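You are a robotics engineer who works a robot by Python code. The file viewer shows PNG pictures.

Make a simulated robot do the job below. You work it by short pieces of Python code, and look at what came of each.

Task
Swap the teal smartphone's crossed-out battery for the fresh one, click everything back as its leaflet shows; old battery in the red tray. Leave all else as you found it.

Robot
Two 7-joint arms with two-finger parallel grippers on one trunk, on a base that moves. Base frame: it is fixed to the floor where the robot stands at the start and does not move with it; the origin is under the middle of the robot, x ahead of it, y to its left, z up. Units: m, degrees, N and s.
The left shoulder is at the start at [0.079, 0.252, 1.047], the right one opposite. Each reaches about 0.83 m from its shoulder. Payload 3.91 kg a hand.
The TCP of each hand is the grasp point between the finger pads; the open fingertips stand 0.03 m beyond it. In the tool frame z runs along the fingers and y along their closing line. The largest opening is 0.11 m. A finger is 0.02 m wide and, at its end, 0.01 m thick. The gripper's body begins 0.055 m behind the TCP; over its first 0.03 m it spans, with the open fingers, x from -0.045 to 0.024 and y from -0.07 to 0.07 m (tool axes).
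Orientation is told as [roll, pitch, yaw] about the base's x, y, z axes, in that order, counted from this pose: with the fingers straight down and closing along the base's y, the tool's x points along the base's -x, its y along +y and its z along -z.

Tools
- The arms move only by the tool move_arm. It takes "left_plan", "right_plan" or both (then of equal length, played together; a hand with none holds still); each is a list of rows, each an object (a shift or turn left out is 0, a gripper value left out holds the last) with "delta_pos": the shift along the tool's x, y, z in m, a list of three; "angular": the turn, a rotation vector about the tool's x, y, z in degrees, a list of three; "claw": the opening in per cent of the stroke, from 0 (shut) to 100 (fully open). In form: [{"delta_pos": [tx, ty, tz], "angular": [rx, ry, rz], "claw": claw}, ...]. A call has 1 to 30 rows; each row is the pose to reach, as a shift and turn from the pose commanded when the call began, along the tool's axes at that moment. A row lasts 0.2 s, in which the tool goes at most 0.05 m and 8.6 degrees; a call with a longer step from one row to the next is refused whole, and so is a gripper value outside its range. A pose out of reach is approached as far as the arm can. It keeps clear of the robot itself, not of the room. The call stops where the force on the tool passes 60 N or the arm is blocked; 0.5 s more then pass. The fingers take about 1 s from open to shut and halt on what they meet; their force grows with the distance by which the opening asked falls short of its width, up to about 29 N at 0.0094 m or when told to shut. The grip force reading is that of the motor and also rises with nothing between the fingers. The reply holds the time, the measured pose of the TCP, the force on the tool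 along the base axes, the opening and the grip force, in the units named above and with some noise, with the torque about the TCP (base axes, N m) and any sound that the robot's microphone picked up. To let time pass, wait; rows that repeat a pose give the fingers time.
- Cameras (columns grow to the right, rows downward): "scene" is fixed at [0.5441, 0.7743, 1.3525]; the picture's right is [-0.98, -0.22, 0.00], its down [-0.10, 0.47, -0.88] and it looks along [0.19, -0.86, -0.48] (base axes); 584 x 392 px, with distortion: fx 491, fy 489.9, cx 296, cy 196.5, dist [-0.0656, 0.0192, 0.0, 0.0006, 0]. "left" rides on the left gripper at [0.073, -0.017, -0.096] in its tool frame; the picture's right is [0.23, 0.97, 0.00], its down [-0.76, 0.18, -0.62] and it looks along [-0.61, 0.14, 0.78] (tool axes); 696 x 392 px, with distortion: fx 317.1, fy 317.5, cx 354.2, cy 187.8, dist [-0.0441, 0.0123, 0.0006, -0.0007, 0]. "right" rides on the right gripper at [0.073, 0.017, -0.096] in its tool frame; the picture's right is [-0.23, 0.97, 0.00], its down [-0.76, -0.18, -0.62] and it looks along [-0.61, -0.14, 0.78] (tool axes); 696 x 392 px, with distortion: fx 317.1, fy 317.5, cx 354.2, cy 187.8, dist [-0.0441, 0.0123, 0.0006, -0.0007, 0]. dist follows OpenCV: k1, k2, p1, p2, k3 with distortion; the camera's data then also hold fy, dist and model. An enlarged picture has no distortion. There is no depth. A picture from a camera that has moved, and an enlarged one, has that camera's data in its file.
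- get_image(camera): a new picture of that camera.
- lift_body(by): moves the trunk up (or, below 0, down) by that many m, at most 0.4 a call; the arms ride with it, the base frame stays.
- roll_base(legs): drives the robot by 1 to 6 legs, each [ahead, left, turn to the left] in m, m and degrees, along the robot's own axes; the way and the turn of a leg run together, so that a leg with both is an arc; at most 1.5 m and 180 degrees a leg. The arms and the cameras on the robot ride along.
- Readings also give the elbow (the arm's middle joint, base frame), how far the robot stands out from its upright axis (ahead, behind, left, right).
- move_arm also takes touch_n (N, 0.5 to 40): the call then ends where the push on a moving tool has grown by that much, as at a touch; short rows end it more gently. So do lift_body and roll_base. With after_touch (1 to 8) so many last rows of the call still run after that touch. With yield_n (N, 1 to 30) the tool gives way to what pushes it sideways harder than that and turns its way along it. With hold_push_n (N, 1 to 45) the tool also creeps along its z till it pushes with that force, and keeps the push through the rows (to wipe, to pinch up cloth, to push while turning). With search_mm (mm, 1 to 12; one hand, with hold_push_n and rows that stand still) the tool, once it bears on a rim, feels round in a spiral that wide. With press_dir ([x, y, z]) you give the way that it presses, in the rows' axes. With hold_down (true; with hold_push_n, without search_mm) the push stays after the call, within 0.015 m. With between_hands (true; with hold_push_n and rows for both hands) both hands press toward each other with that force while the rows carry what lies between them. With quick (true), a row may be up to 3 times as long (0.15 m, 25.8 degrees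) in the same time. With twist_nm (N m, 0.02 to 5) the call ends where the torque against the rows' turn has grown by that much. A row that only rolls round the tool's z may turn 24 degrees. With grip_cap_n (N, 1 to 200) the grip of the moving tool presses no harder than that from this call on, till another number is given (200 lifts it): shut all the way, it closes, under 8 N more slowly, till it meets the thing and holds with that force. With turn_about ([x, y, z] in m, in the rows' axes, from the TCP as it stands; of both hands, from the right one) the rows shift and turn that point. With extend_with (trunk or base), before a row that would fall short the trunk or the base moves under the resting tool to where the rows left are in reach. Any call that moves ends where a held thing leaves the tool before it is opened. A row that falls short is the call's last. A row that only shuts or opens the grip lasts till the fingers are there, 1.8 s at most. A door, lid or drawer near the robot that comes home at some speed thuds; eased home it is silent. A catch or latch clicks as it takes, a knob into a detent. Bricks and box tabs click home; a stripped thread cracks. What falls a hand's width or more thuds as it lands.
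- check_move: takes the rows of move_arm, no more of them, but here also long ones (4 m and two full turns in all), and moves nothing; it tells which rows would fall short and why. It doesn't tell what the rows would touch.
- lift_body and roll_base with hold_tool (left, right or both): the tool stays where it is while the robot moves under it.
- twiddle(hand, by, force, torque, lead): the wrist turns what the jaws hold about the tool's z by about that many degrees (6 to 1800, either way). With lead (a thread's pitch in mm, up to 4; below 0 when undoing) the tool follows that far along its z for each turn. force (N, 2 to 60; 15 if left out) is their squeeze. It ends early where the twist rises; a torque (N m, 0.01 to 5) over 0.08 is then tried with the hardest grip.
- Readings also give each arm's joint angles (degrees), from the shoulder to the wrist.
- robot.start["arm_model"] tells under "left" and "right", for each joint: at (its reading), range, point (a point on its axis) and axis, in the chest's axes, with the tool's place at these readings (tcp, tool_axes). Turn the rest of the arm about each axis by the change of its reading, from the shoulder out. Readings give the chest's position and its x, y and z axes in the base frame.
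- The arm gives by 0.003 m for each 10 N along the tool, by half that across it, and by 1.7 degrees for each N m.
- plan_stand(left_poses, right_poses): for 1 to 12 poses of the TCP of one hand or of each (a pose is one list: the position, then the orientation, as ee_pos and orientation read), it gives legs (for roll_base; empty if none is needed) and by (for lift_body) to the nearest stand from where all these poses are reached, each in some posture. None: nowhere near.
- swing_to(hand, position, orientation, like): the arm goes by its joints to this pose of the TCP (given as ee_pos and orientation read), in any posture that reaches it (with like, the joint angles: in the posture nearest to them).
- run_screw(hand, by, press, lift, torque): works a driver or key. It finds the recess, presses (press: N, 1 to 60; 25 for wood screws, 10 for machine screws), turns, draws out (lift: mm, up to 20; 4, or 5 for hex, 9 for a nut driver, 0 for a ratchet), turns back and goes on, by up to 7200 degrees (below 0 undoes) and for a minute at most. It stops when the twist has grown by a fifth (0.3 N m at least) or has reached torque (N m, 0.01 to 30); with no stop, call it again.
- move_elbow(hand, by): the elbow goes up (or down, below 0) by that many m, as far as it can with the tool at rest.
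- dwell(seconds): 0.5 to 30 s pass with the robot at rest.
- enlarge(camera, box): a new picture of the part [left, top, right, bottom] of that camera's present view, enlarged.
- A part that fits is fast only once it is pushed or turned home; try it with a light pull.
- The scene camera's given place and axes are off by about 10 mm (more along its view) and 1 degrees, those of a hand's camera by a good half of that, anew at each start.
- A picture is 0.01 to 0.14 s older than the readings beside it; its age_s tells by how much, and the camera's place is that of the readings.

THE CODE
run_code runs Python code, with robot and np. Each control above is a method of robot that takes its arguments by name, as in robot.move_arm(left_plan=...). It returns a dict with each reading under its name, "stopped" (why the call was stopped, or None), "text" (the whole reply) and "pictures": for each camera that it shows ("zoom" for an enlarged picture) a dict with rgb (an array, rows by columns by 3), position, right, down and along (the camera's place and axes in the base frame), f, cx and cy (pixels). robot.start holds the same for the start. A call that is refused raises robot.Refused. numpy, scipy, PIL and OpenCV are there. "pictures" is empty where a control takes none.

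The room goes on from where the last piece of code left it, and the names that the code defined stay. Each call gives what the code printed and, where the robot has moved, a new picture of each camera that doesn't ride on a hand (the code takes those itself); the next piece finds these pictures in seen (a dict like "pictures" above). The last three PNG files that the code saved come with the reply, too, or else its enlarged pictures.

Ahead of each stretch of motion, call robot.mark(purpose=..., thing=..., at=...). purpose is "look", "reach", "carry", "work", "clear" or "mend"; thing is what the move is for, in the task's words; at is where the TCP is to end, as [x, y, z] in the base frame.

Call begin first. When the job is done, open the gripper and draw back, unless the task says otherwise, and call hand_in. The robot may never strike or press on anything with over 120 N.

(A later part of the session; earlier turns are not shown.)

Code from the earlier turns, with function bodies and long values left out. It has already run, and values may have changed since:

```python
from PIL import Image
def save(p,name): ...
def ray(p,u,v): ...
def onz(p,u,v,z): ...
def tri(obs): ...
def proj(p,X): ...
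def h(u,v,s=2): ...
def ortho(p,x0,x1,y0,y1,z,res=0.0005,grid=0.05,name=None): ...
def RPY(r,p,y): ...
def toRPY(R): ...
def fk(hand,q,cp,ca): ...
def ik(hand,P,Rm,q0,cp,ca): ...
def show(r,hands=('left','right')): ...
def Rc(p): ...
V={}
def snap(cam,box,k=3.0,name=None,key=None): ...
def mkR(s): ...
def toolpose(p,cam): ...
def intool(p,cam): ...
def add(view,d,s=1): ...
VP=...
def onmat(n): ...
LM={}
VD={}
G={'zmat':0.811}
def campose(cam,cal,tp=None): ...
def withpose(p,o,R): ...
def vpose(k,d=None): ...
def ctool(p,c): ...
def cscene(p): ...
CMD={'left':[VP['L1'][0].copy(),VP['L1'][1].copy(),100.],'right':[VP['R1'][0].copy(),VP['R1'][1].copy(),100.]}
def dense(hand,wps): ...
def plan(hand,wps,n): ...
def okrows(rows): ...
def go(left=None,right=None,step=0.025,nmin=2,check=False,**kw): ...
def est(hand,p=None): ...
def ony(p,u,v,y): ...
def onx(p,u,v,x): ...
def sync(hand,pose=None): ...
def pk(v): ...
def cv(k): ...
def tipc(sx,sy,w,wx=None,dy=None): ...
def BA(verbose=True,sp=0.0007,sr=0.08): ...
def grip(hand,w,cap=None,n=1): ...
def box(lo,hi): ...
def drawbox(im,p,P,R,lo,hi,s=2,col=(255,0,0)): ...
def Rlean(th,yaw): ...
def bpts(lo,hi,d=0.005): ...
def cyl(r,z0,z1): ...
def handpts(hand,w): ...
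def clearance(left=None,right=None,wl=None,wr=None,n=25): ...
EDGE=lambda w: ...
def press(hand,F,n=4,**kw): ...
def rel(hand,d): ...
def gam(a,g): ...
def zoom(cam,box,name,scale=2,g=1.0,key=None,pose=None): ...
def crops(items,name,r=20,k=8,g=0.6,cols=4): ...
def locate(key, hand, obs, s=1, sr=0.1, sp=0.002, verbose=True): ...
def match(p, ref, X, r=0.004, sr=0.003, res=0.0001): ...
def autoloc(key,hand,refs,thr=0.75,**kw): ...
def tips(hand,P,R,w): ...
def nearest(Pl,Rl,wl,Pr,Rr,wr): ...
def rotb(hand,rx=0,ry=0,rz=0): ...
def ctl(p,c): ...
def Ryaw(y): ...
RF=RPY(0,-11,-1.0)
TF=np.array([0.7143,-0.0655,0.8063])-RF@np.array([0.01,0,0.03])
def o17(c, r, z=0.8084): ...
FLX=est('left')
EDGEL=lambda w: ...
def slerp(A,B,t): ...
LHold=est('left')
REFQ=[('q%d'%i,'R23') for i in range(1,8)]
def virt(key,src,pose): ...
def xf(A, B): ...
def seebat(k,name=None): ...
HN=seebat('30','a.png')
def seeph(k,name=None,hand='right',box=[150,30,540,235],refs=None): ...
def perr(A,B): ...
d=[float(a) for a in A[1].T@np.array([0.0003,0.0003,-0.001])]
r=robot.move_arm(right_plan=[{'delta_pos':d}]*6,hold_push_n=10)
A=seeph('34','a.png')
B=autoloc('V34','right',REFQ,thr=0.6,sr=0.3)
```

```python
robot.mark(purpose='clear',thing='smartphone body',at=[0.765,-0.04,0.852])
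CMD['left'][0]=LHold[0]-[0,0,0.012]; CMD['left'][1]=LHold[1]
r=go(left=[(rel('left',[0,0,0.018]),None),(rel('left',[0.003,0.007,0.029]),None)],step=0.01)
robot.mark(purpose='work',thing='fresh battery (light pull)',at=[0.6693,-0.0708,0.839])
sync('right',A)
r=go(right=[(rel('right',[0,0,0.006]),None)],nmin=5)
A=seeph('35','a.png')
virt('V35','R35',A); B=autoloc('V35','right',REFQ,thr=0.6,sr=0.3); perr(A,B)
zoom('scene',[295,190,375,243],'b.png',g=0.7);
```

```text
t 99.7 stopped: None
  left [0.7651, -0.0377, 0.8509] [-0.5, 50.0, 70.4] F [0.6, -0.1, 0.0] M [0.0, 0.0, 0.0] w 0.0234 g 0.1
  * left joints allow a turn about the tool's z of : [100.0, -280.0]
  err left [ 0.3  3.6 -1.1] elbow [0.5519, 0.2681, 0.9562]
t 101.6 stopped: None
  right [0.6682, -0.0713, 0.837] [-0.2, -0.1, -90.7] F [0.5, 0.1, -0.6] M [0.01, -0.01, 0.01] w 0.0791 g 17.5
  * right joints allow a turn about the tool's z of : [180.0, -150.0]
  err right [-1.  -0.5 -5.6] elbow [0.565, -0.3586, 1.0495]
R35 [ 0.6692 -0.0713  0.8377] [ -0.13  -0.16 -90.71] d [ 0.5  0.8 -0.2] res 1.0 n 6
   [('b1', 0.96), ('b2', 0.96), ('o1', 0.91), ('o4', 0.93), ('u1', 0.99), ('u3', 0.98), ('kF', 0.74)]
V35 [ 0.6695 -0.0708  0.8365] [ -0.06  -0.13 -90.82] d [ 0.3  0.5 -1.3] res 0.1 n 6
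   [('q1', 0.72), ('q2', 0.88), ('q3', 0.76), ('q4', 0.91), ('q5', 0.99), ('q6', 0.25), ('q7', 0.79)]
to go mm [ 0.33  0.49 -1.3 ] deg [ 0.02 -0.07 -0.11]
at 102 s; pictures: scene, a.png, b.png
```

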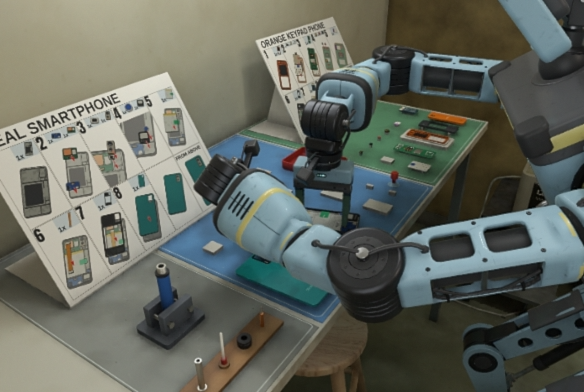

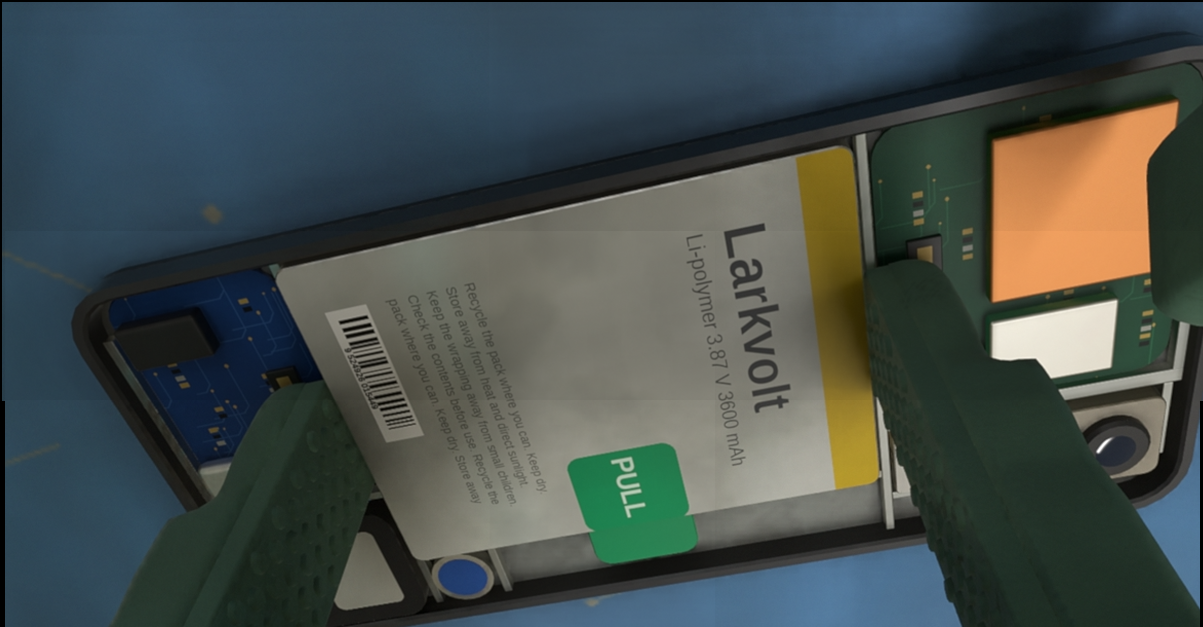

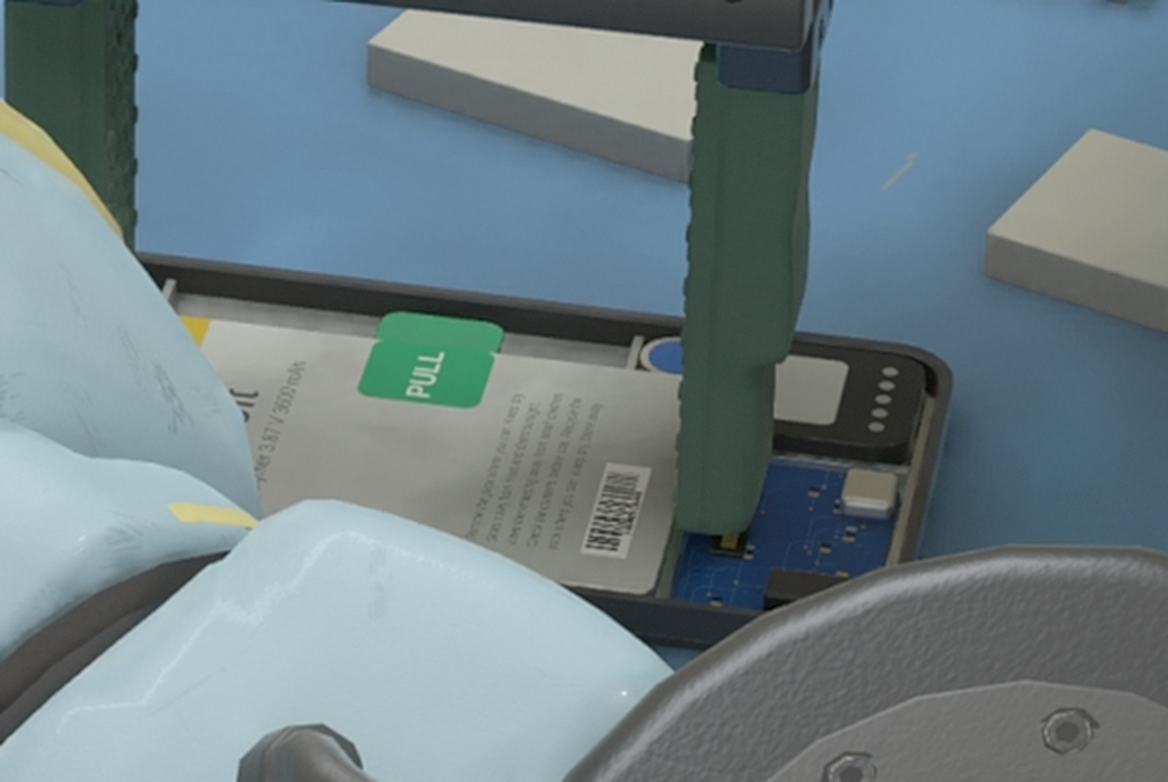

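```python
PHN=['b1','b2','b3','o1','o2','o4','e1','u1','u2','u3','l1','jack']
for k in ['R17','R22','R23','R24','R25']:
    virt('Ta',k,vpose(pk(k))); virt('Tb',k,vpose(pk(k)))
    import io,contextlib
    with contextlib.redirect_stdout(io.StringIO()):
        a=autoloc('Ta','right',[(n,'R23') for n in ['b1','b2','o1','o4','u1','u3']],thr=0.7,sr=0.1)
    out=[]
    for n in ['y1','y2','y3','q4']:
        _,sc,Y=match(cv('Ta'),cv('R23'),LM[n],res=0.00005,sr=0.0015); out.append(((Y-LM[n])[:2]*1000).round(2).tolist())
    print(k,out)
for k in ['L7','L8','L9','L10','L12','L13']:
    out=[]
    for n in ['m2','m3','x1','x3','p1','p2']:
        _,sc,Y=match(cv(k),cv('L7'),LM[n],res=0.00005,sr=0.0015,r=0.003); out.append((n,((Y-LM[n])[:2]*1000).round(2).tolist()))
    print(k,out)
```

```text
R17 [[0.0, -0.15], [0.05, -0.3], [0.05, -0.3], [0.0, -0.2]]
R22 [[0.15, 0.0], [0.05, 0.1], [-0.1, 0.15], [0.05, 0.05]]
R23 [[0.0, 0.0], [0.0, 0.0], [0.0, 0.0], [0.0, 0.0]]
R24 [[-0.05, -0.05], [0.0, -0.05], [0.0, -0.05], [0.0, -0.05]]
R25 [[-0.05, -0.05], [-0.05, -0.15], [0.0, -0.1], [-0.05, -0.1]]
L7 [('m2', [0.0, 0.0]), ('m3', [0.0, 0.0]), ('x1', [0.0, 0.0]), ('x3', [0.0, 0.0]), ('p1', [0.0, 0.0]), ('p2', [0.0, 0.0])]
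L8 [('m2', [-0.1, -0.05]), ('m3', [-0.05, 0.05]), ('x1', [0.0, -0.05]), ('x3', [0.0, 0.0]), ('p1', [0.0, 0.0]), ('p2', [0.0, 0.0])]
L9 [('m2', [-0.05, -0.1]), ('m3', [0.0, -0.15]), ('x1', [0.0, 0.05]), ('x3', [0.0, -0.05]), ('p1', [0.05, 0.0]), ('p2', [0.0, 0.1])]
L10 [('m2', [0.05, -0.05]), ('m3', [0.1, 0.0]), ('x1', [0.0, 0.1]), ('x3', [0.1, 0.1]), ('p1', [0.0, 0.1]), ('p2', [0.05, 0.3])]
L12 [('m2', [-0.05, -0.15]), ('m3', [0.05, -0.05]), ('x1', [0.0, 0.0]), ('x3', [0.05, 0.05]), ('p1', [-0.05, 0.05]), ('p2', [0.0, 0.2])]
L13 [('m2', [-0.05, -0.15]), ('m3', [0.0, 0.05]), ('x1', [0.05, -0.05]), ('x3', [0.0, 0.1]), ('p1', [0.0, 0.05]), ('p2', [0.0, 0.15])]
at 102 s; pictures: none, as the robot has not moved
```

```python
robot.mark(purpose='work',thing='fresh battery',at=[0.6695,-0.0708,0.8365])
sync('right',vpose('R35'))
r=go(right=[(rel('right',[0.0002,0.0004,-0.0035]),None)],nmin=3,touch_n=3)
r=grip('right',0.085,cap=200)
A=seeph('36'); virt('V36','R36',A); B=autoloc('V36','right',REFQ,thr=0.6,sr=0.3); perr(A,B)
save(V['R36'],'a.png')
```

```text
t 102.8 stopped: stopped in row 3 (right hand): the force on the tool changed by as much as was asked; the commanded pose now lies on the row's line, as far along as the tool got
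  right [0.67, -0.0707, 0.8355] [-0.2, -0.1, -90.8] F [-0.6, -1.0, 0.7] M [0.01, -0.04, -0.01] w 0.0791 g 16.9
  * right joints allow a turn about the tool's z of : [180.0, -150.0]
  * stopped in row 3 (right hand) : the force on the tool changed by as much as was asked; the commanded pose now lies on the row's line, as far along as the tool got
  err right [0.6 0.2 1.3] elbow [0.5624, -0.3638, 1.0515]
t 103.5 stopped: None
  right [0.67, -0.0706, 0.8355] [-0.2, -0.1, -90.8] F [-0.1, 0.6, -0.8] M [0.01, -0.02, 0.01] w 0.0854 g 0.0
  * left_mean force : [-0.07, -0.22, 0.09]
  * right_mean force : [0.38, -0.19, 0.21]
  * right joints allow a turn about the tool's z of : [180.0, -150.0]
R36 [ 0.6695 -0.0706  0.8367] [ -0.19  -0.13 -90.74] d [-0.  -0.2  0.7] res 1.0 n 6
   [('b1', 0.99), ('b2', 0.96), ('o1', 0.91), ('o4', 0.96), ('u1', 0.99), ('u3', 0.98), ('kF', 0.39)]
V36 [ 0.6696 -0.0707  0.8367] [ -0.19  -0.13 -90.73] d [ 0.1 -0.1  0. ] res 0.0 n 6
   [('q1', 0.71), ('q2', 0.84), ('q3', 0.71), ('q4', 0.91), ('q5', 0.99), ('q6', 0.28), ('q7', 0.76)]
to go mm [ 0.1 -0.1  0. ] deg [-0. -0.  0.]
at 103 s; pictures: scene, a.png
```

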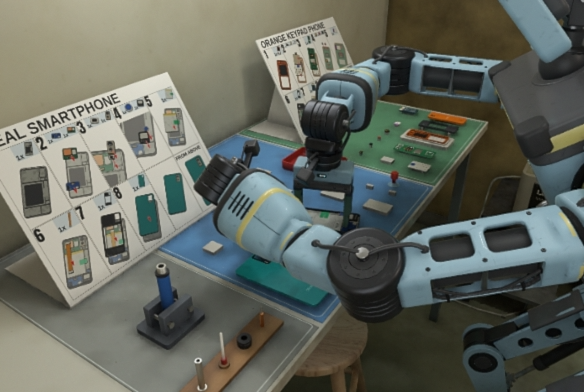

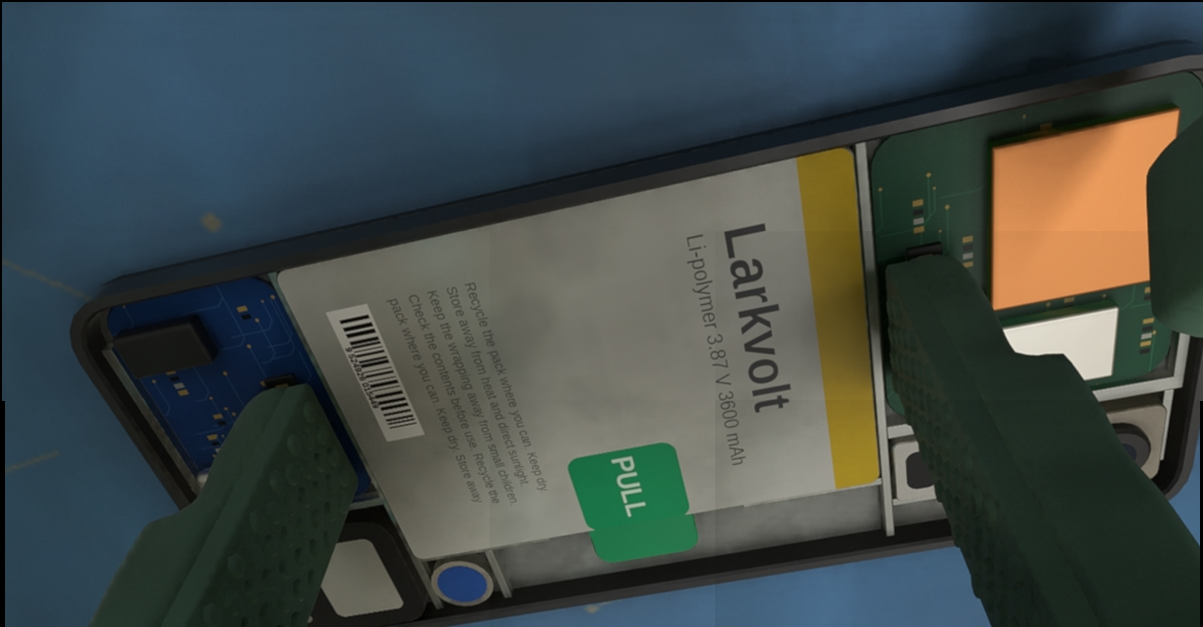

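```python
sync('right',A)
rows=[{'delta_pos':[0,0,-0.004]},{'delta_pos':[0,0,-0.0065]},{'delta_pos':[0,0,-0.007]},{'delta_pos':[0,0,-0.007],'claw':45},{'delta_pos':[0,0,-0.006]},{'delta_pos':[0,0,-0.004]}]
r=robot.move_arm(right_plan=rows); show(r,['right']); CMD['right'][2]=45
r=press('right',18,n=5)
A=seeph('37','a.png'); print(tips('right',*A,0.05))
```

```text
t 105.5 stopped: None
  right [0.668, -0.0697, 0.8392] [-0.2, -0.1, -90.7] F [0.9, 0.0, 0.4] M [0.02, 0.05, 0.02] w 0.049 g 0.0
  * right joints allow a turn about the tool's z of : [180.0, -150.0]
t 106.7 stopped: None
  left [0.7652, -0.0393, 0.8504] [-0.5, 50.0, 70.4] F [0.3, 0.9, -0.3] M [0.01, 0.0, 0.01] w 0.0234 g 0.1
  right [0.6682, -0.0694, 0.8389] [0.0, 0.0, -90.8] F [-1.6, -2.4, 18.3] M [-0.1, 0.16, 0.04] w 0.0491 g 0.1
  * left_mean force : [-0.15, 0.05, -0.2]
  * right_mean force : [-1.16, -2.09, 14.53]
  * right joints allow a turn about the tool's z of : [180.0, -150.0]
R37 [ 0.6684 -0.0707  0.8385] [  0.03  -0.05 -90.73] d [-0.2 -0.9 -0. ] res 0.7 n 6
   [('b1', 0.79), ('b2', 0.95), ('o1', 0.91), ('o4', 0.92), ('u1', 0.99), ('u3', 0.98), ('kF', 0.67)]
[np.float64(6.59), np.float64(6.61), np.float64(6.61), np.float64(6.63)]
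at 107 s; pictures: scene, a.png
```

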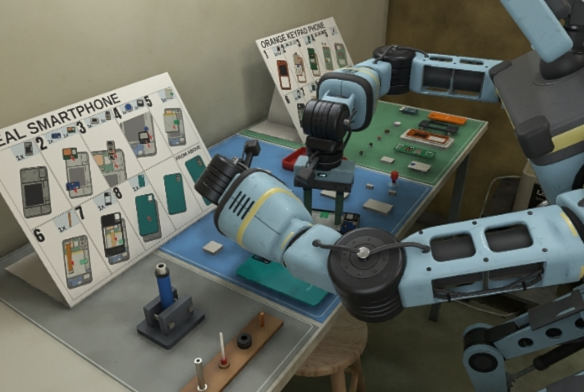

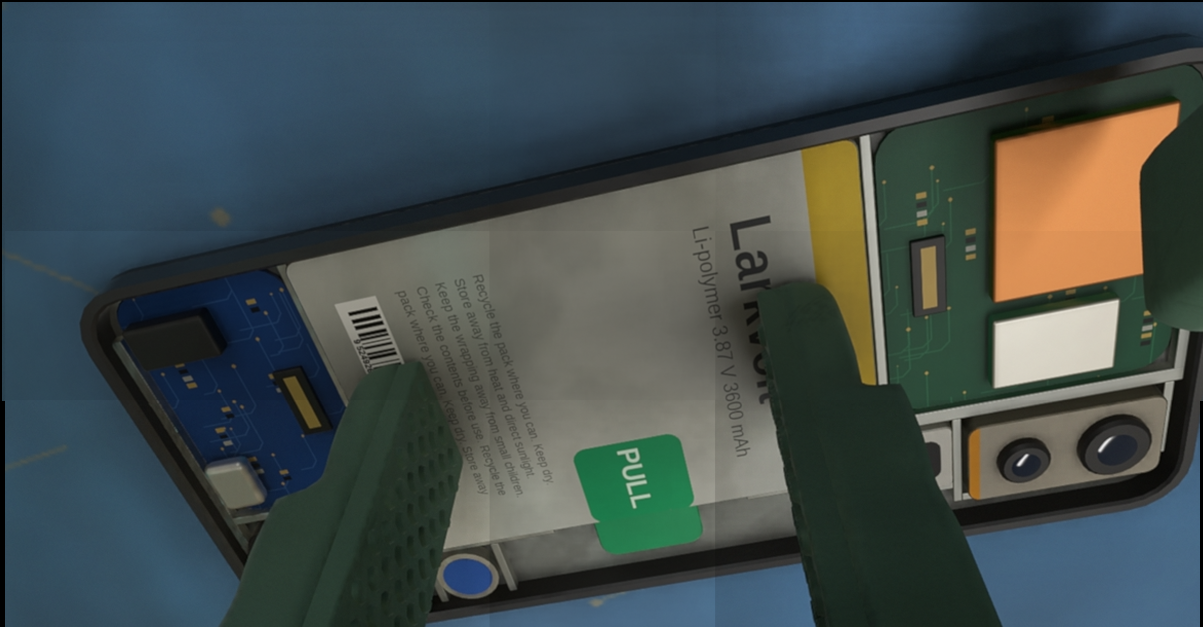

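```python
sync('left'); sync('right',A); CMD['right'][0]=A[0]+[0.001,0.002,-0.0095]
RO=Rlean(62,-1.1); PO=np.array([0.685,-0.19,0.885])
wr=[(rel('right',[0,0,0.02]),None),([0.675,-0.135,0.878],slerp(CMD['right'][1],RO,0.5)),(PO,RO,0.11)]
wl=[([0.765,-0.025,0.868],None),([0.75,0.02,0.880],slerp(CMD['left'][1],FLX[1],0.45)),(FLX[0]+[0,0,0.022],FLX[1]),(FLX[0]+[0,0,0.008],FLX[1],0.022)]
clearance(wl,wr); go(left=wl,right=wr,check=True)
nearest(np.array([0.678,-0.077,0.837]),RPY(0,0,-1),0.09,PO,RO,0.11); nearest(np.array([0.678,-0.077,0.86]),RPY(0,0,-1),0.09,PO,RO,0.11); nearest(TF,RF,0.02,PO,RO,0.11)
```

```text
gap mm [  6   6   6  13  24  22  12  18  23  25  31  42  55  69  83  99 116 126 129 129 128 127 128 129 129] 
low L 0.8206 low R 0.799
23 every row is in reach
gap 35.3 L tool [ 0.025 -0.056 -0.055] R tool [ 0.01  -0.055  0.03 ] at [ 0.6306 -0.1578  0.8797]
gap 40.0 L tool [ 0.014 -0.063 -0.035] R tool [ 0.01  -0.055  0.03 ] at [ 0.6306 -0.1578  0.8797]
gap 42.6 L tool [-0.025 -0.056 -0.055] R tool [0.01  0.055 0.03 ] at [ 0.7406 -0.1599  0.8797]
at 107 s; pictures: scene
```

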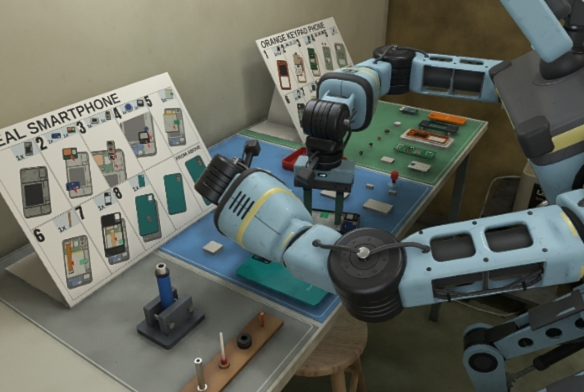

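```python
wl[0]=([0.772,-0.024,0.868],None); wl[1]=([0.756,0.02,0.880],wl[1][1]); clearance(wl,wr)
robot.mark(purpose='reach',thing='flex cable',at=[float(a) for a in FLX[0]])
r=go(left=wl,right=wr,step=0.028)
snap('left',[170,0,560,250],3,'a.png','L38'); VP['L38']=est('left',V['L38']); print(VP['L38'][0],toRPY(VP['L38'][1]))
snap('right',[140,0,560,200],3,'b.png','R38'); VP['R38']=est('right',V['R38'])
c=cv('L22')
for n,uv in {'n1':(240,178),'n2':(535,243),'n3':(233,333)}.items(): LM[n]=onz(c,*uv,0.8116)
print([LM[n] for n in ['n1','n2','n3']])
```

```text
gap mm [  6  12  15  18  27  34  22  23  29  30  32  42  55  69  83  99 116 126 130 129 128 128 128 129 129] 
low L 0.8206 low R 0.799
t 112.4 stopped: None
  left [0.7151, 0.0217, 0.8524] [-0.3, -10.7, -15.1] F [1.0, -0.5, 0.7] M [0.02, -0.04, 0.01] w 0.0234 g 0.0
  right [0.6846, -0.1907, 0.8855] [-0.7, 62.2, -91.6] F [-1.5, 0.1, 0.4] M [-0.01, -0.02, 0.0] w 0.1098 g 0.1
  * left joints allow a turn about the tool's z of : [50.0, -310.0]
  * right joints allow a turn about the tool's z of : [280.0, -120.0]
  err left [0.4 1.8 0.5] elbow [0.5524, 0.3114, 1.0144]
  err right [-0.4 -0.7  0.5] elbow [0.437, -0.5485, 0.9557]
[0.715  0.0206 0.853 ] [ -0.2928 -10.7071 -15.1113]
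[array([ 0.6972, -0.0077,  0.8116]), array([0.7131, 0.0523, 0.8116]), array([ 0.7395, -0.0181,  0.8116])]
at 112 s; pictures: scene, a.png, b.png
```

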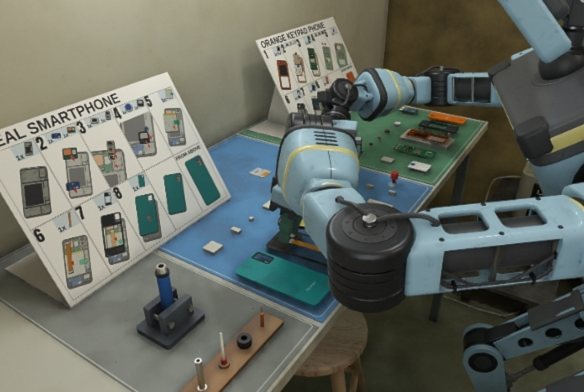

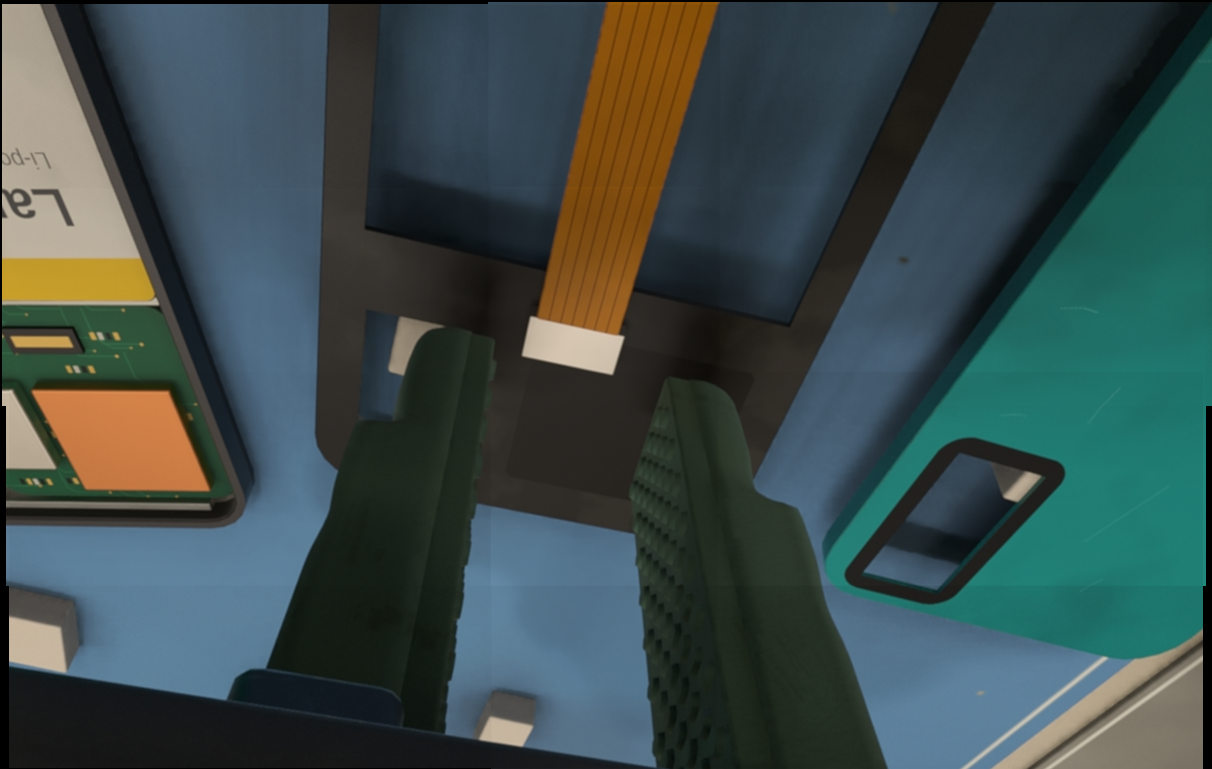

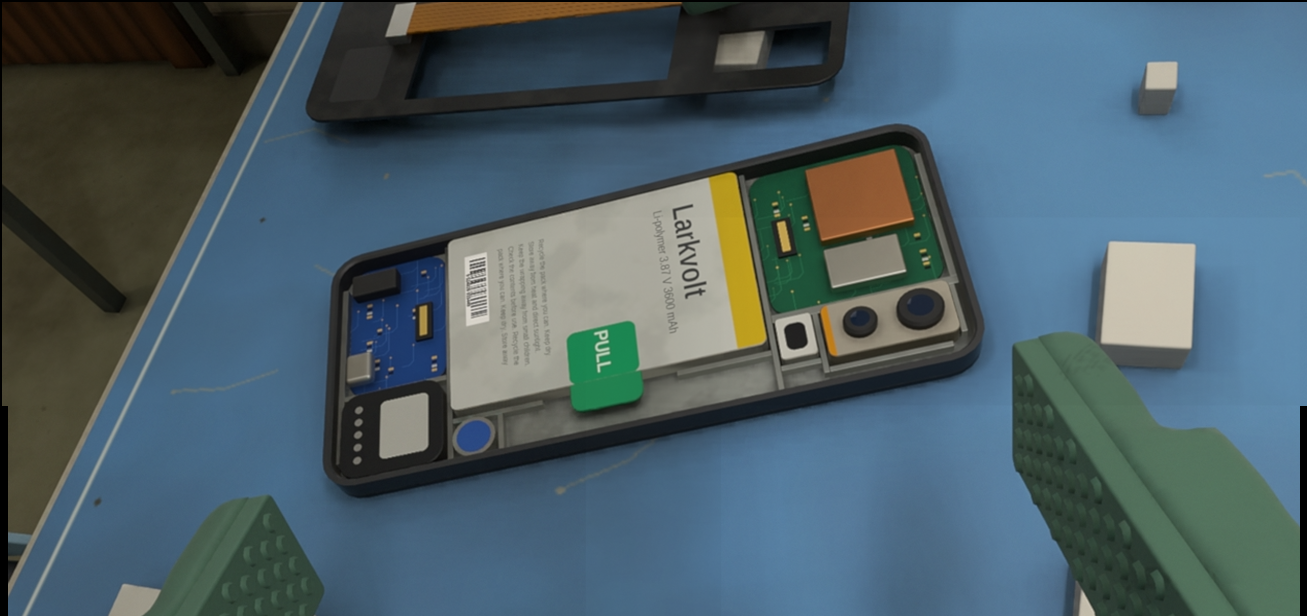

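```python
Pw,Rw=locate('L38','left',[(V['L38'],n,uv) for n,uv in {'d7':(903,259),'n1':(365,228),'n2':(791,327),'E2':(65,674) if False else None}.items() if uv])
c=cv('L38'); cs=np.array([onz(c,*uv,0.8116+0.0037) for uv in [(531,316),(625,337),(613,375),(522,356)]]); print(cs,cs.mean(0))
top=np.mean([onz(c,*uv,0.8153) for uv in [(608,3),(719,3)]],0); dd=cs.mean(0)-top; yawF=np.degrees(np.arctan2(dd[1],dd[0])); print(yawF)
CF=np.mean([LM['c%d'%i] for i in (1,2,3,4)],0); print(CF, vpose('L20')[0]-CF)
tgt=cs.mean(0)+Ryaw(-14)@(vpose('L20')[0]-CF); tgt[2]=0.8441; print(tgt)
sync('left',(Pw,Rw))
r=go(left=[(tgt+[0,0,0.003],RPY(0,-10.8,yawF)),(tgt,None,0.019)],nmin=3,touch_n=2)
snap('left',[170,0,560,250],3,'a.png','L39'); VP['L39']=est('left',V['L39'])
P,R=autoloc('L39','left',[(n,'L38') for n in ['d7','n1','n2']]); print('edge',P+R@[0.01,0,0.03])
```

```text
L38 [0.6849 0.0352 0.9012] [ -0.35 -10.68  -9.94] d [-30.1  14.5  48.2] res 159.1 n 3
[[0.7105 0.025  0.8153]
 [0.7138 0.0443 0.8153]
 [0.7234 0.0427 0.8153]
 [0.7203 0.0233 0.8153]] [0.717  0.0338 0.8153]
-9.494615617249952
[ 0.7183 -0.0658  0.809 ] [ 0.0004 -0.0002  0.0281]
[0.7173 0.0335 0.8441]
t 113.8 stopped: stopped in row 1 (left hand): the force on the tool changed by as much as was asked; the commanded pose now lies on the row's line, as far along as the tool got
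  left [0.7241, 0.0205, 0.8436] [-0.3, -10.7, -15.1] F [0.4, -0.1, -0.4] M [0.01, 0.04, 0.0] w 0.0232 g 0.0
  * left joints allow a turn about the tool's z of : [40.0, -310.0]
  * stopped in row 1 (left hand) : the force on the tool changed by as much as was asked; the commanded pose now lies on the row's line, as far along as the tool got
  err left [  6.8 -13.   -0.5] elbow [0.5572, 0.3086, 1.0136]
L39 [0.7229 0.0208 0.843 ] [ -0.22 -10.67 -15.12] d [-1.  -0.1 -0.4] res 0.0 n 1
   [('d7', -0.01), ('n1', 0.97), ('n2', -0.15)]
edge [0.7187 0.0218 0.8117]
at 114 s; pictures: scene, a.png
```

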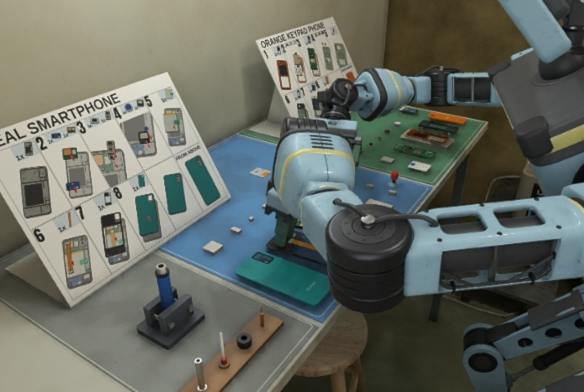

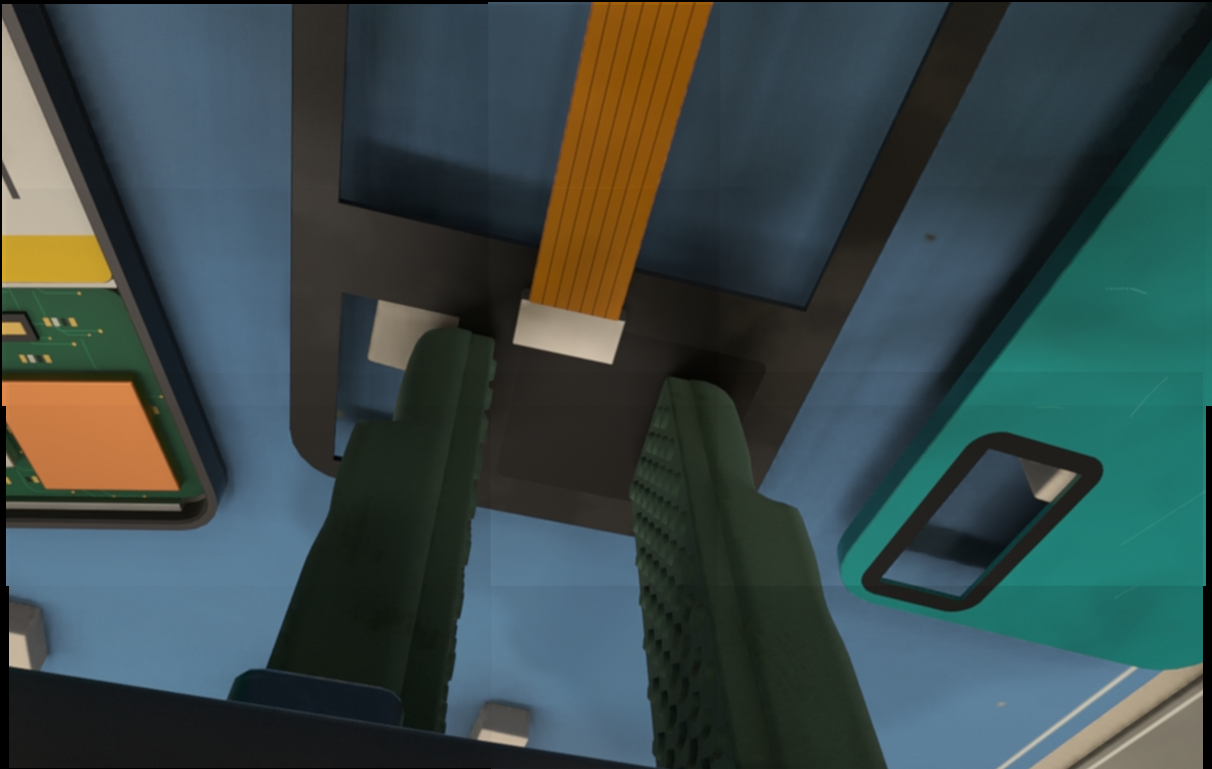

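```python
_locate=locate
def locate(key,hand,obs,**kw):
    out=_locate(key,hand,obs,**kw)
    assert np.abs(VD[key][3:]).max()<0.005 and np.degrees(np.abs(VD[key][:3]).max())<1.2, 'pose fit implausible'
    return out
VD.pop('L38'); VD.pop('L39')
for k,uvs in {'L38':[(365,228),(791,327),(903,259),(980,693)],'L39':[(339,203),(807,310),(931,238),(1001,704)],'L22':[(240,178),(535,243),(612,198),(660,484)]}.items():
    c=cv(k); print(k,[onz(c,*uv,z)[:2] for uv,z in zip(uvs,[.8116,.8116,.8019,.8019])])
c=cv('L39'); cs=np.array([onz(c,*uv,0.8153) for uv in [(522,299),(626,322),(612,365),(513,342)]]); print(cs,cs.mean(0),np.linalg.norm(cs[0]-cs[1]))
top=np.mean([onz(c,*uv,0.8153) for uv in [(592,3),(713,3)]],0); dd=cs.mean(0)-top; yawF=np.degrees(np.arctan2(dd[1],dd[0])); print(yawF)
tgt=cs.mean(0)+Ryaw(-14)@(vpose('L20')[0]-CF); print(tgt,VP['L39'][0],FLX[0])
```

```text
L38 [array([ 0.6968, -0.0084]), array([0.7131, 0.0519]), array([0.7079, 0.0687]), array([0.8189, 0.1105])]
L39 [array([ 0.6972, -0.0078]), array([0.7131, 0.0522]), array([0.7083, 0.0692]), array([0.8184, 0.1105])]
L22 [array([ 0.6972, -0.0077]), array([0.7131, 0.0523]), array([0.7086, 0.0692]), array([0.8196, 0.111 ])]
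[[0.7087 0.0146 0.8153]
 [0.7123 0.0281 0.8153]
 [0.7191 0.0262 0.8153]
 [0.7153 0.0128 0.8153]] [0.7138 0.0204 0.8153] 0.013963437907449139
-14.584351824131058
[0.7142 0.0201 0.8434] [0.7239 0.0209 0.8434] [0.7147 0.0199 0.8439]
at 114 s; pictures: none, as the robot has not moved
```

```python
robot.mark(purpose='mend',thing='flex cable',at=[0.7142,0.0201,0.8441])
sync('left',VP['L39'])
r=go(left=[(rel('left',[-0.002,0,0.002]),None),([0.7155,0.0202,0.8455],RPY(0,-10.8,-14.8)),([0.7145,0.0201,0.8444],None,0.019)],nmin=4)
LM['n4']=onz(cv('L39'),931,238,G['zmat'])
def flexpose(key,uvs,tops,zc):
    c=cv(key); cs=np.array([onz(c,*uv,zc) for uv in uvs]); top=np.mean([onz(c,*uv,zc) for uv in tops],0); dd=cs.mean(0)-top; return cs.mean(0),np.degrees(np.arctan2(dd[1],dd[0]))
snap('left',[170,0,560,250],3,'a.png','L40'); VP['L40']=est('left',V['L40'])
P,R=autoloc('L40','left',[(n,'L39') for n in ['n4','n1','n2']]); print('edge',P+R@[0.01,0,0.03])
```

```text
t 114.8 stopped: None
  left [0.7142, 0.0175, 0.8435] [0.5, -10.8, -14.9] F [0.2, 0.6, 0.8] M [0.03, 0.03, 0.03] w 0.0192 g 0.0
  * left joints allow a turn about the tool's z of : [50.0, -310.0]
  err left [-0.3 -2.6 -0.9] elbow [0.5558, 0.3088, 1.0152]
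L40 [0.7142 0.0173 0.8447] [  0.52 -10.84 -14.82] d [-0.2  0.4  1. ] res 0.1 n 2
   [('n4', 0.72), ('n1', 0.99), ('n2', 0.88)]
edge [0.7103 0.0186 0.8134]
at 115 s; pictures: scene, a.png
```

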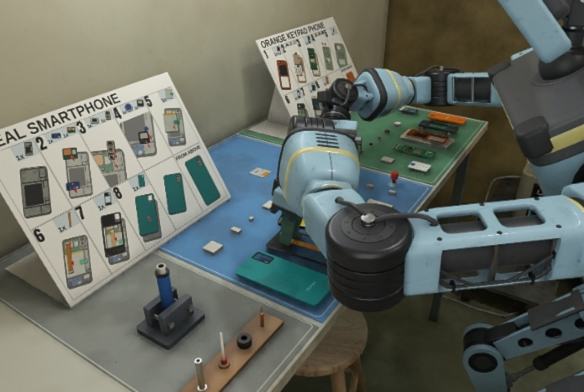

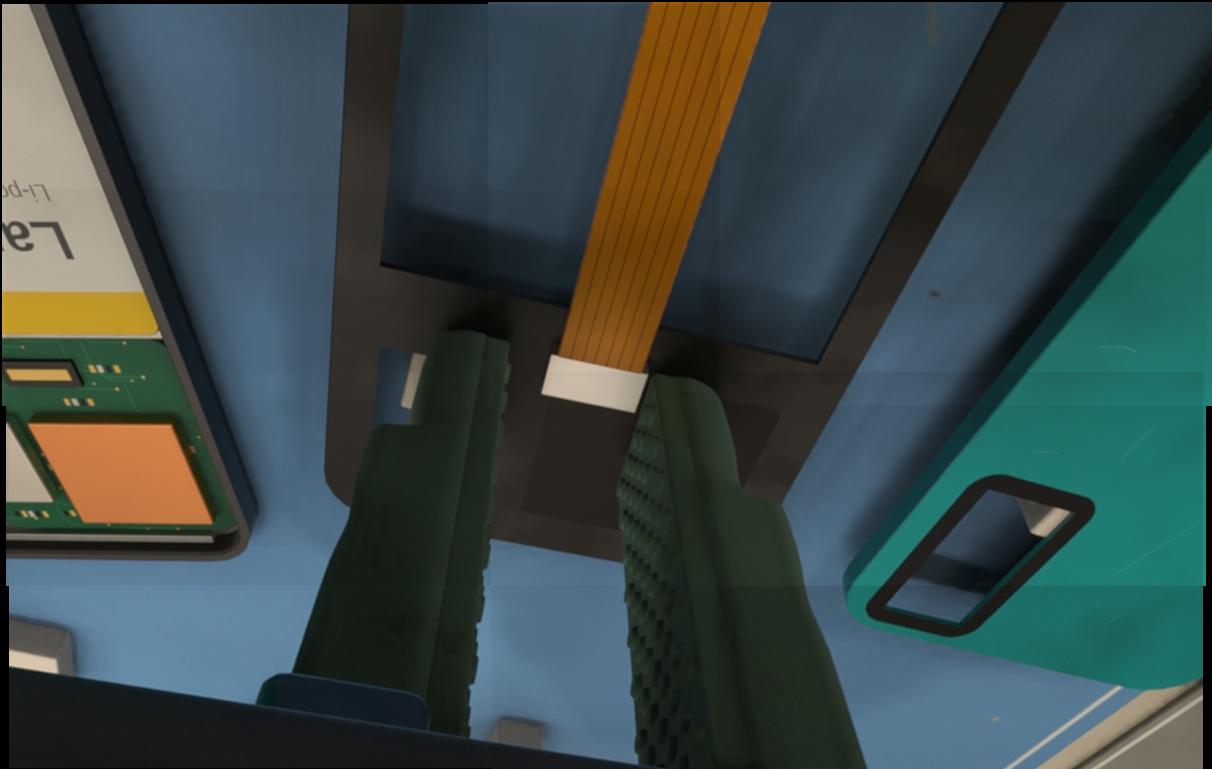

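```python
sync('left',vpose('L40'))
robot.mark(purpose='reach',thing='flex cable',at=[0.7142,0.0201,0.8441])
d=[float(a) for a in CMD['left'][1].T@np.array([0.0003,0.0012,-0.0003])]
r=robot.move_arm(left_plan=[{'delta_pos':d},{'delta_pos':d},{'delta_pos':d,'claw':0.006/0.0011}],grip_cap_n=16); show(r,['left']); CMD['left'][2]=0.006/0.0011
snap('left',[170,0,560,250],3,'a.png','L41'); VP['L41']=est('left',V['L41'])
P,R=autoloc('L41','left',[(n,'L39') for n in ['n4','n1','n2']],thr=0.7); print('edge',P+R@[0.01,0,0.03])
def strip_edges(p,z,x0,x1,y0,y1):
    res=0.00005; im=ortho(p,x0,x1,y0,y1,z,res,0).astype(float); m=(im[...,0]-im[...,2])/(im.sum(-1)+1)
    out=[]
    for r_ in range(10,im.shape[0]-10,20):
        row=m[r_-8:r_+8].mean(0)
        if im[r_-8:r_+8].sum(-1).min()<5: continue
        k=np.where(row>0.36)[0]
        if len(k)>100: out.append((x1-r_*res,y1-k[0]*res,y1-k[-1]*res))
    o=np.array(out); c=np.polyfit(o[:,0],(o[:,1]+o[:,2])/2,1); w=np.polyfit(o[:,0],o[:,1]-o[:,2],1)
    print('n',len(o),'x',o[0,0].round(3),o[-1,0].round(3),'yaw',np.degrees(np.arctan(c[0])).round(2),'y@.718',np.polyval(c,.718).round(5),'y@.621',np.polyval(c,.621).round(5),'w',(np.polyval(w,[o[0,0],o[-1,0]])*1000).round(2))
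virt('V41','L41',vpose('L20')); virt('V21','L21',vpose('L20'))
for k in ['V21','V41']: strip_edges(cv(k),0.8091,0.665,0.707,-0.076,-0.055)
i1=ortho(cv('V21'),0.66,0.73,-0.08,-0.05,0.8091,0.0001,0.005); i2=ortho(cv('V41'),0.66,0.73,-0.08,-0.05,0.8091,0.0001,0.005); Image.fromarray(np.hstack([i1,i2])).save('b.png')
```

```text
t 116.0 stopped: None
  left [0.7146, 0.021, 0.8437] [0.5, -10.8, -14.9] F [0.1, 0.2, 0.9] M [-0.02, 0.02, 0.0] w 0.0131 g 13.1
  * left_mean force : [-0.07, -0.01, -0.12]
  * right_mean force : [0.13, 0.11, 0.27]
  * left joints allow a turn about the tool's z of : [50.0, -310.0]
L41 [0.7147 0.0194 0.8447] [  0.49 -10.87 -14.86] d [ 0.5 -0.6  0.8] res 0.2 n 2
   [('n4', 0.68), ('n1', 0.99), ('n2', 0.88)]
edge [0.7107 0.0207 0.8133]
n 36 x 0.706 0.672 yaw 0.66 y@.718 -0.06481 y@.621 -0.06593 w [16.18 14.1 ]
n 37 x 0.706 0.67 yaw -0.94 y@.718 -0.06621 y@.621 -0.06463 w [11.71 11.5 ]
at 116 s; pictures: scene, a.png, b.png
```

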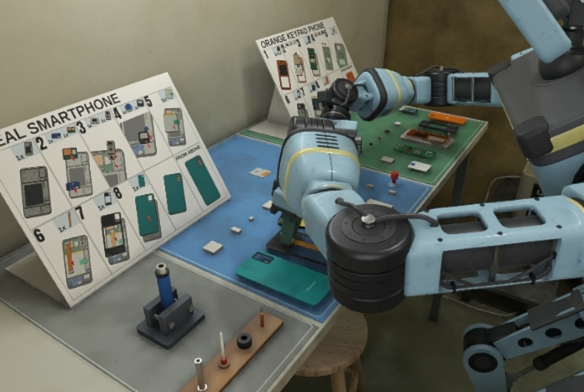

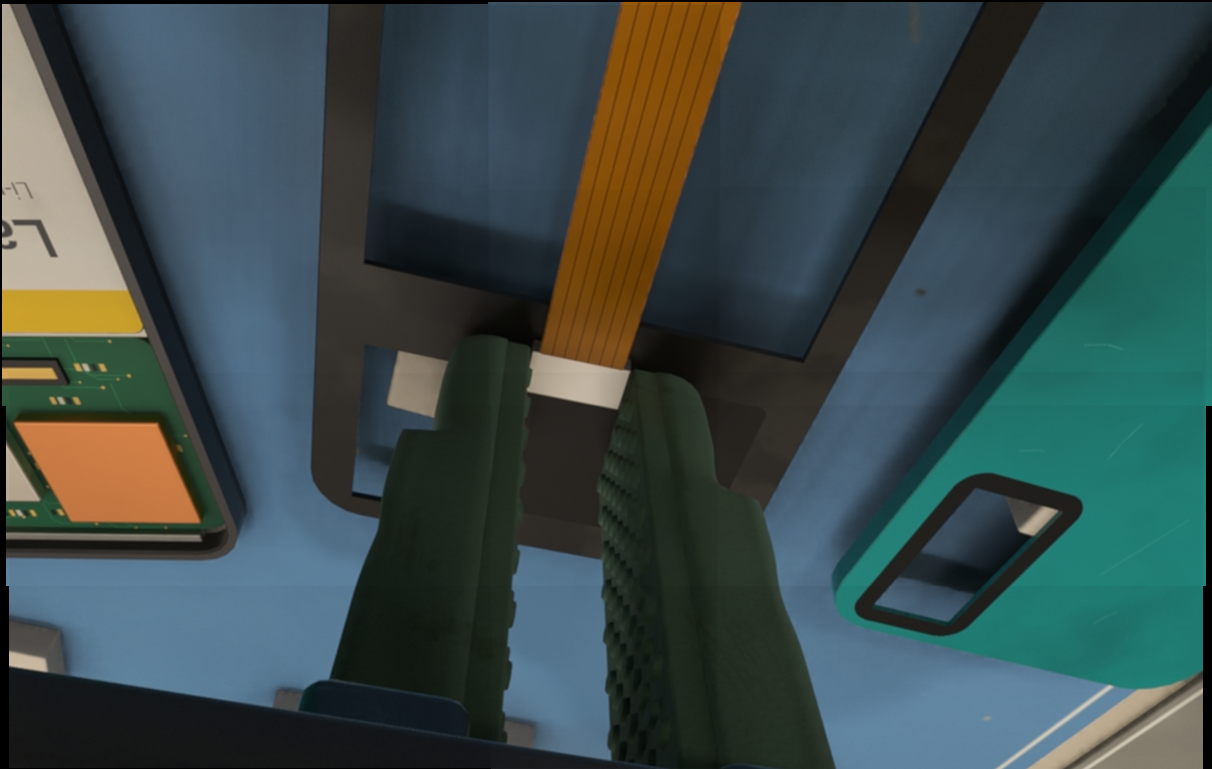

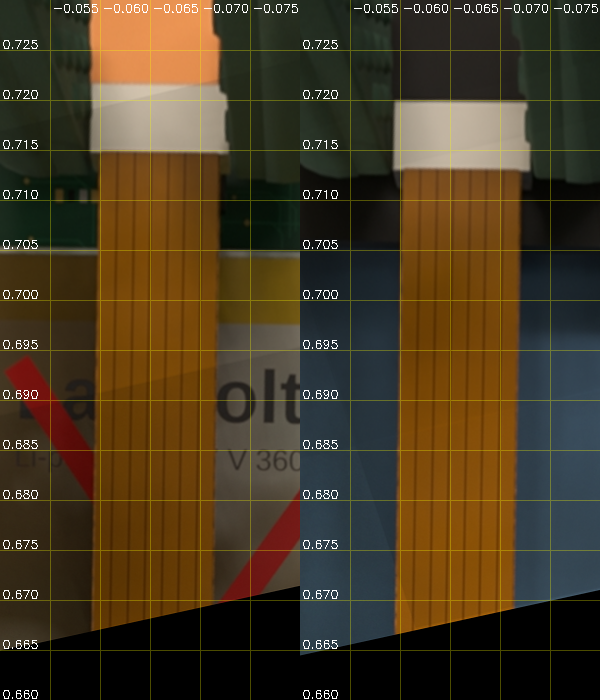

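```python
sync('left',vpose('L41'))
HF=(vpose('L20')[0]+[0.0009,0.0003,0.0011],RPY(0.2,-10.85,-1.35))
robot.mark(purpose='carry',thing='flex cable',at=[float(a) for a in HF[0]])
r=go(left=[(rel('left',[0,-0.002,0.008]),None),([0.718,-0.03,0.857],RPY(0.3,-10.85,-6)),(HF[0]+[0,0.003,0.013],HF[1]),(HF[0]+[0,0.0005,0.006],HF[1])],step=0.013)
snap('left',[170,0,560,250],3,'a.png','L42'); VP['L42']=est('left',V['L42'])
REFL=[(n,'L18') for n in ['e1','l1','o3','o4','r1','b1']]
A=autoloc('L42','left',REFL)
snap('right',[245,40,440,160],6,'b.png','R42'); VP['R42']=est('right',V['R42'])
autoloc('R42','right',[(n,'R22') for n in ['b1','b2','b3','o2','o4','e1','u1','u2','u3']]);
```

```text
t 118.0 stopped: None
  left [0.7196, -0.0639, 0.8431] [-0.3, -10.8, -1.2] F [-0.3, 0.3, -0.1] M [-0.01, -0.02, -0.02] w 0.013 g 16.6
  * left joints allow a turn about the tool's z of : [60.0, -290.0]
  err left [-0.   1.3 -1.1] elbow [0.569, 0.2245, 1.0138]
L42 [ 0.7199 -0.064   0.8442] [ -0.32 -10.81  -1.22] d [-0.5  0.1  0.7] res 0.5 n 2
   [('e1', 0.99), ('l1', 0.67), ('o3', 0.73), ('o4', 0.28), ('r1', 0.98), ('b1', 0.54)]
R42 [ 0.6842 -0.192   0.8854] [ -0.38  62.19 -91.28] d [-0.3 -0.3  0.1] res 0.7 n 4
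   [('b1', 0.24), ('b2', 0.09), ('o2', 0.89), ('o4', 0.25), ('e1', 0.99), ('u1', 0.98), ('u2', 0.77), ('u3', 0.14)]
at 118 s; pictures: scene, a.png, b.png
```

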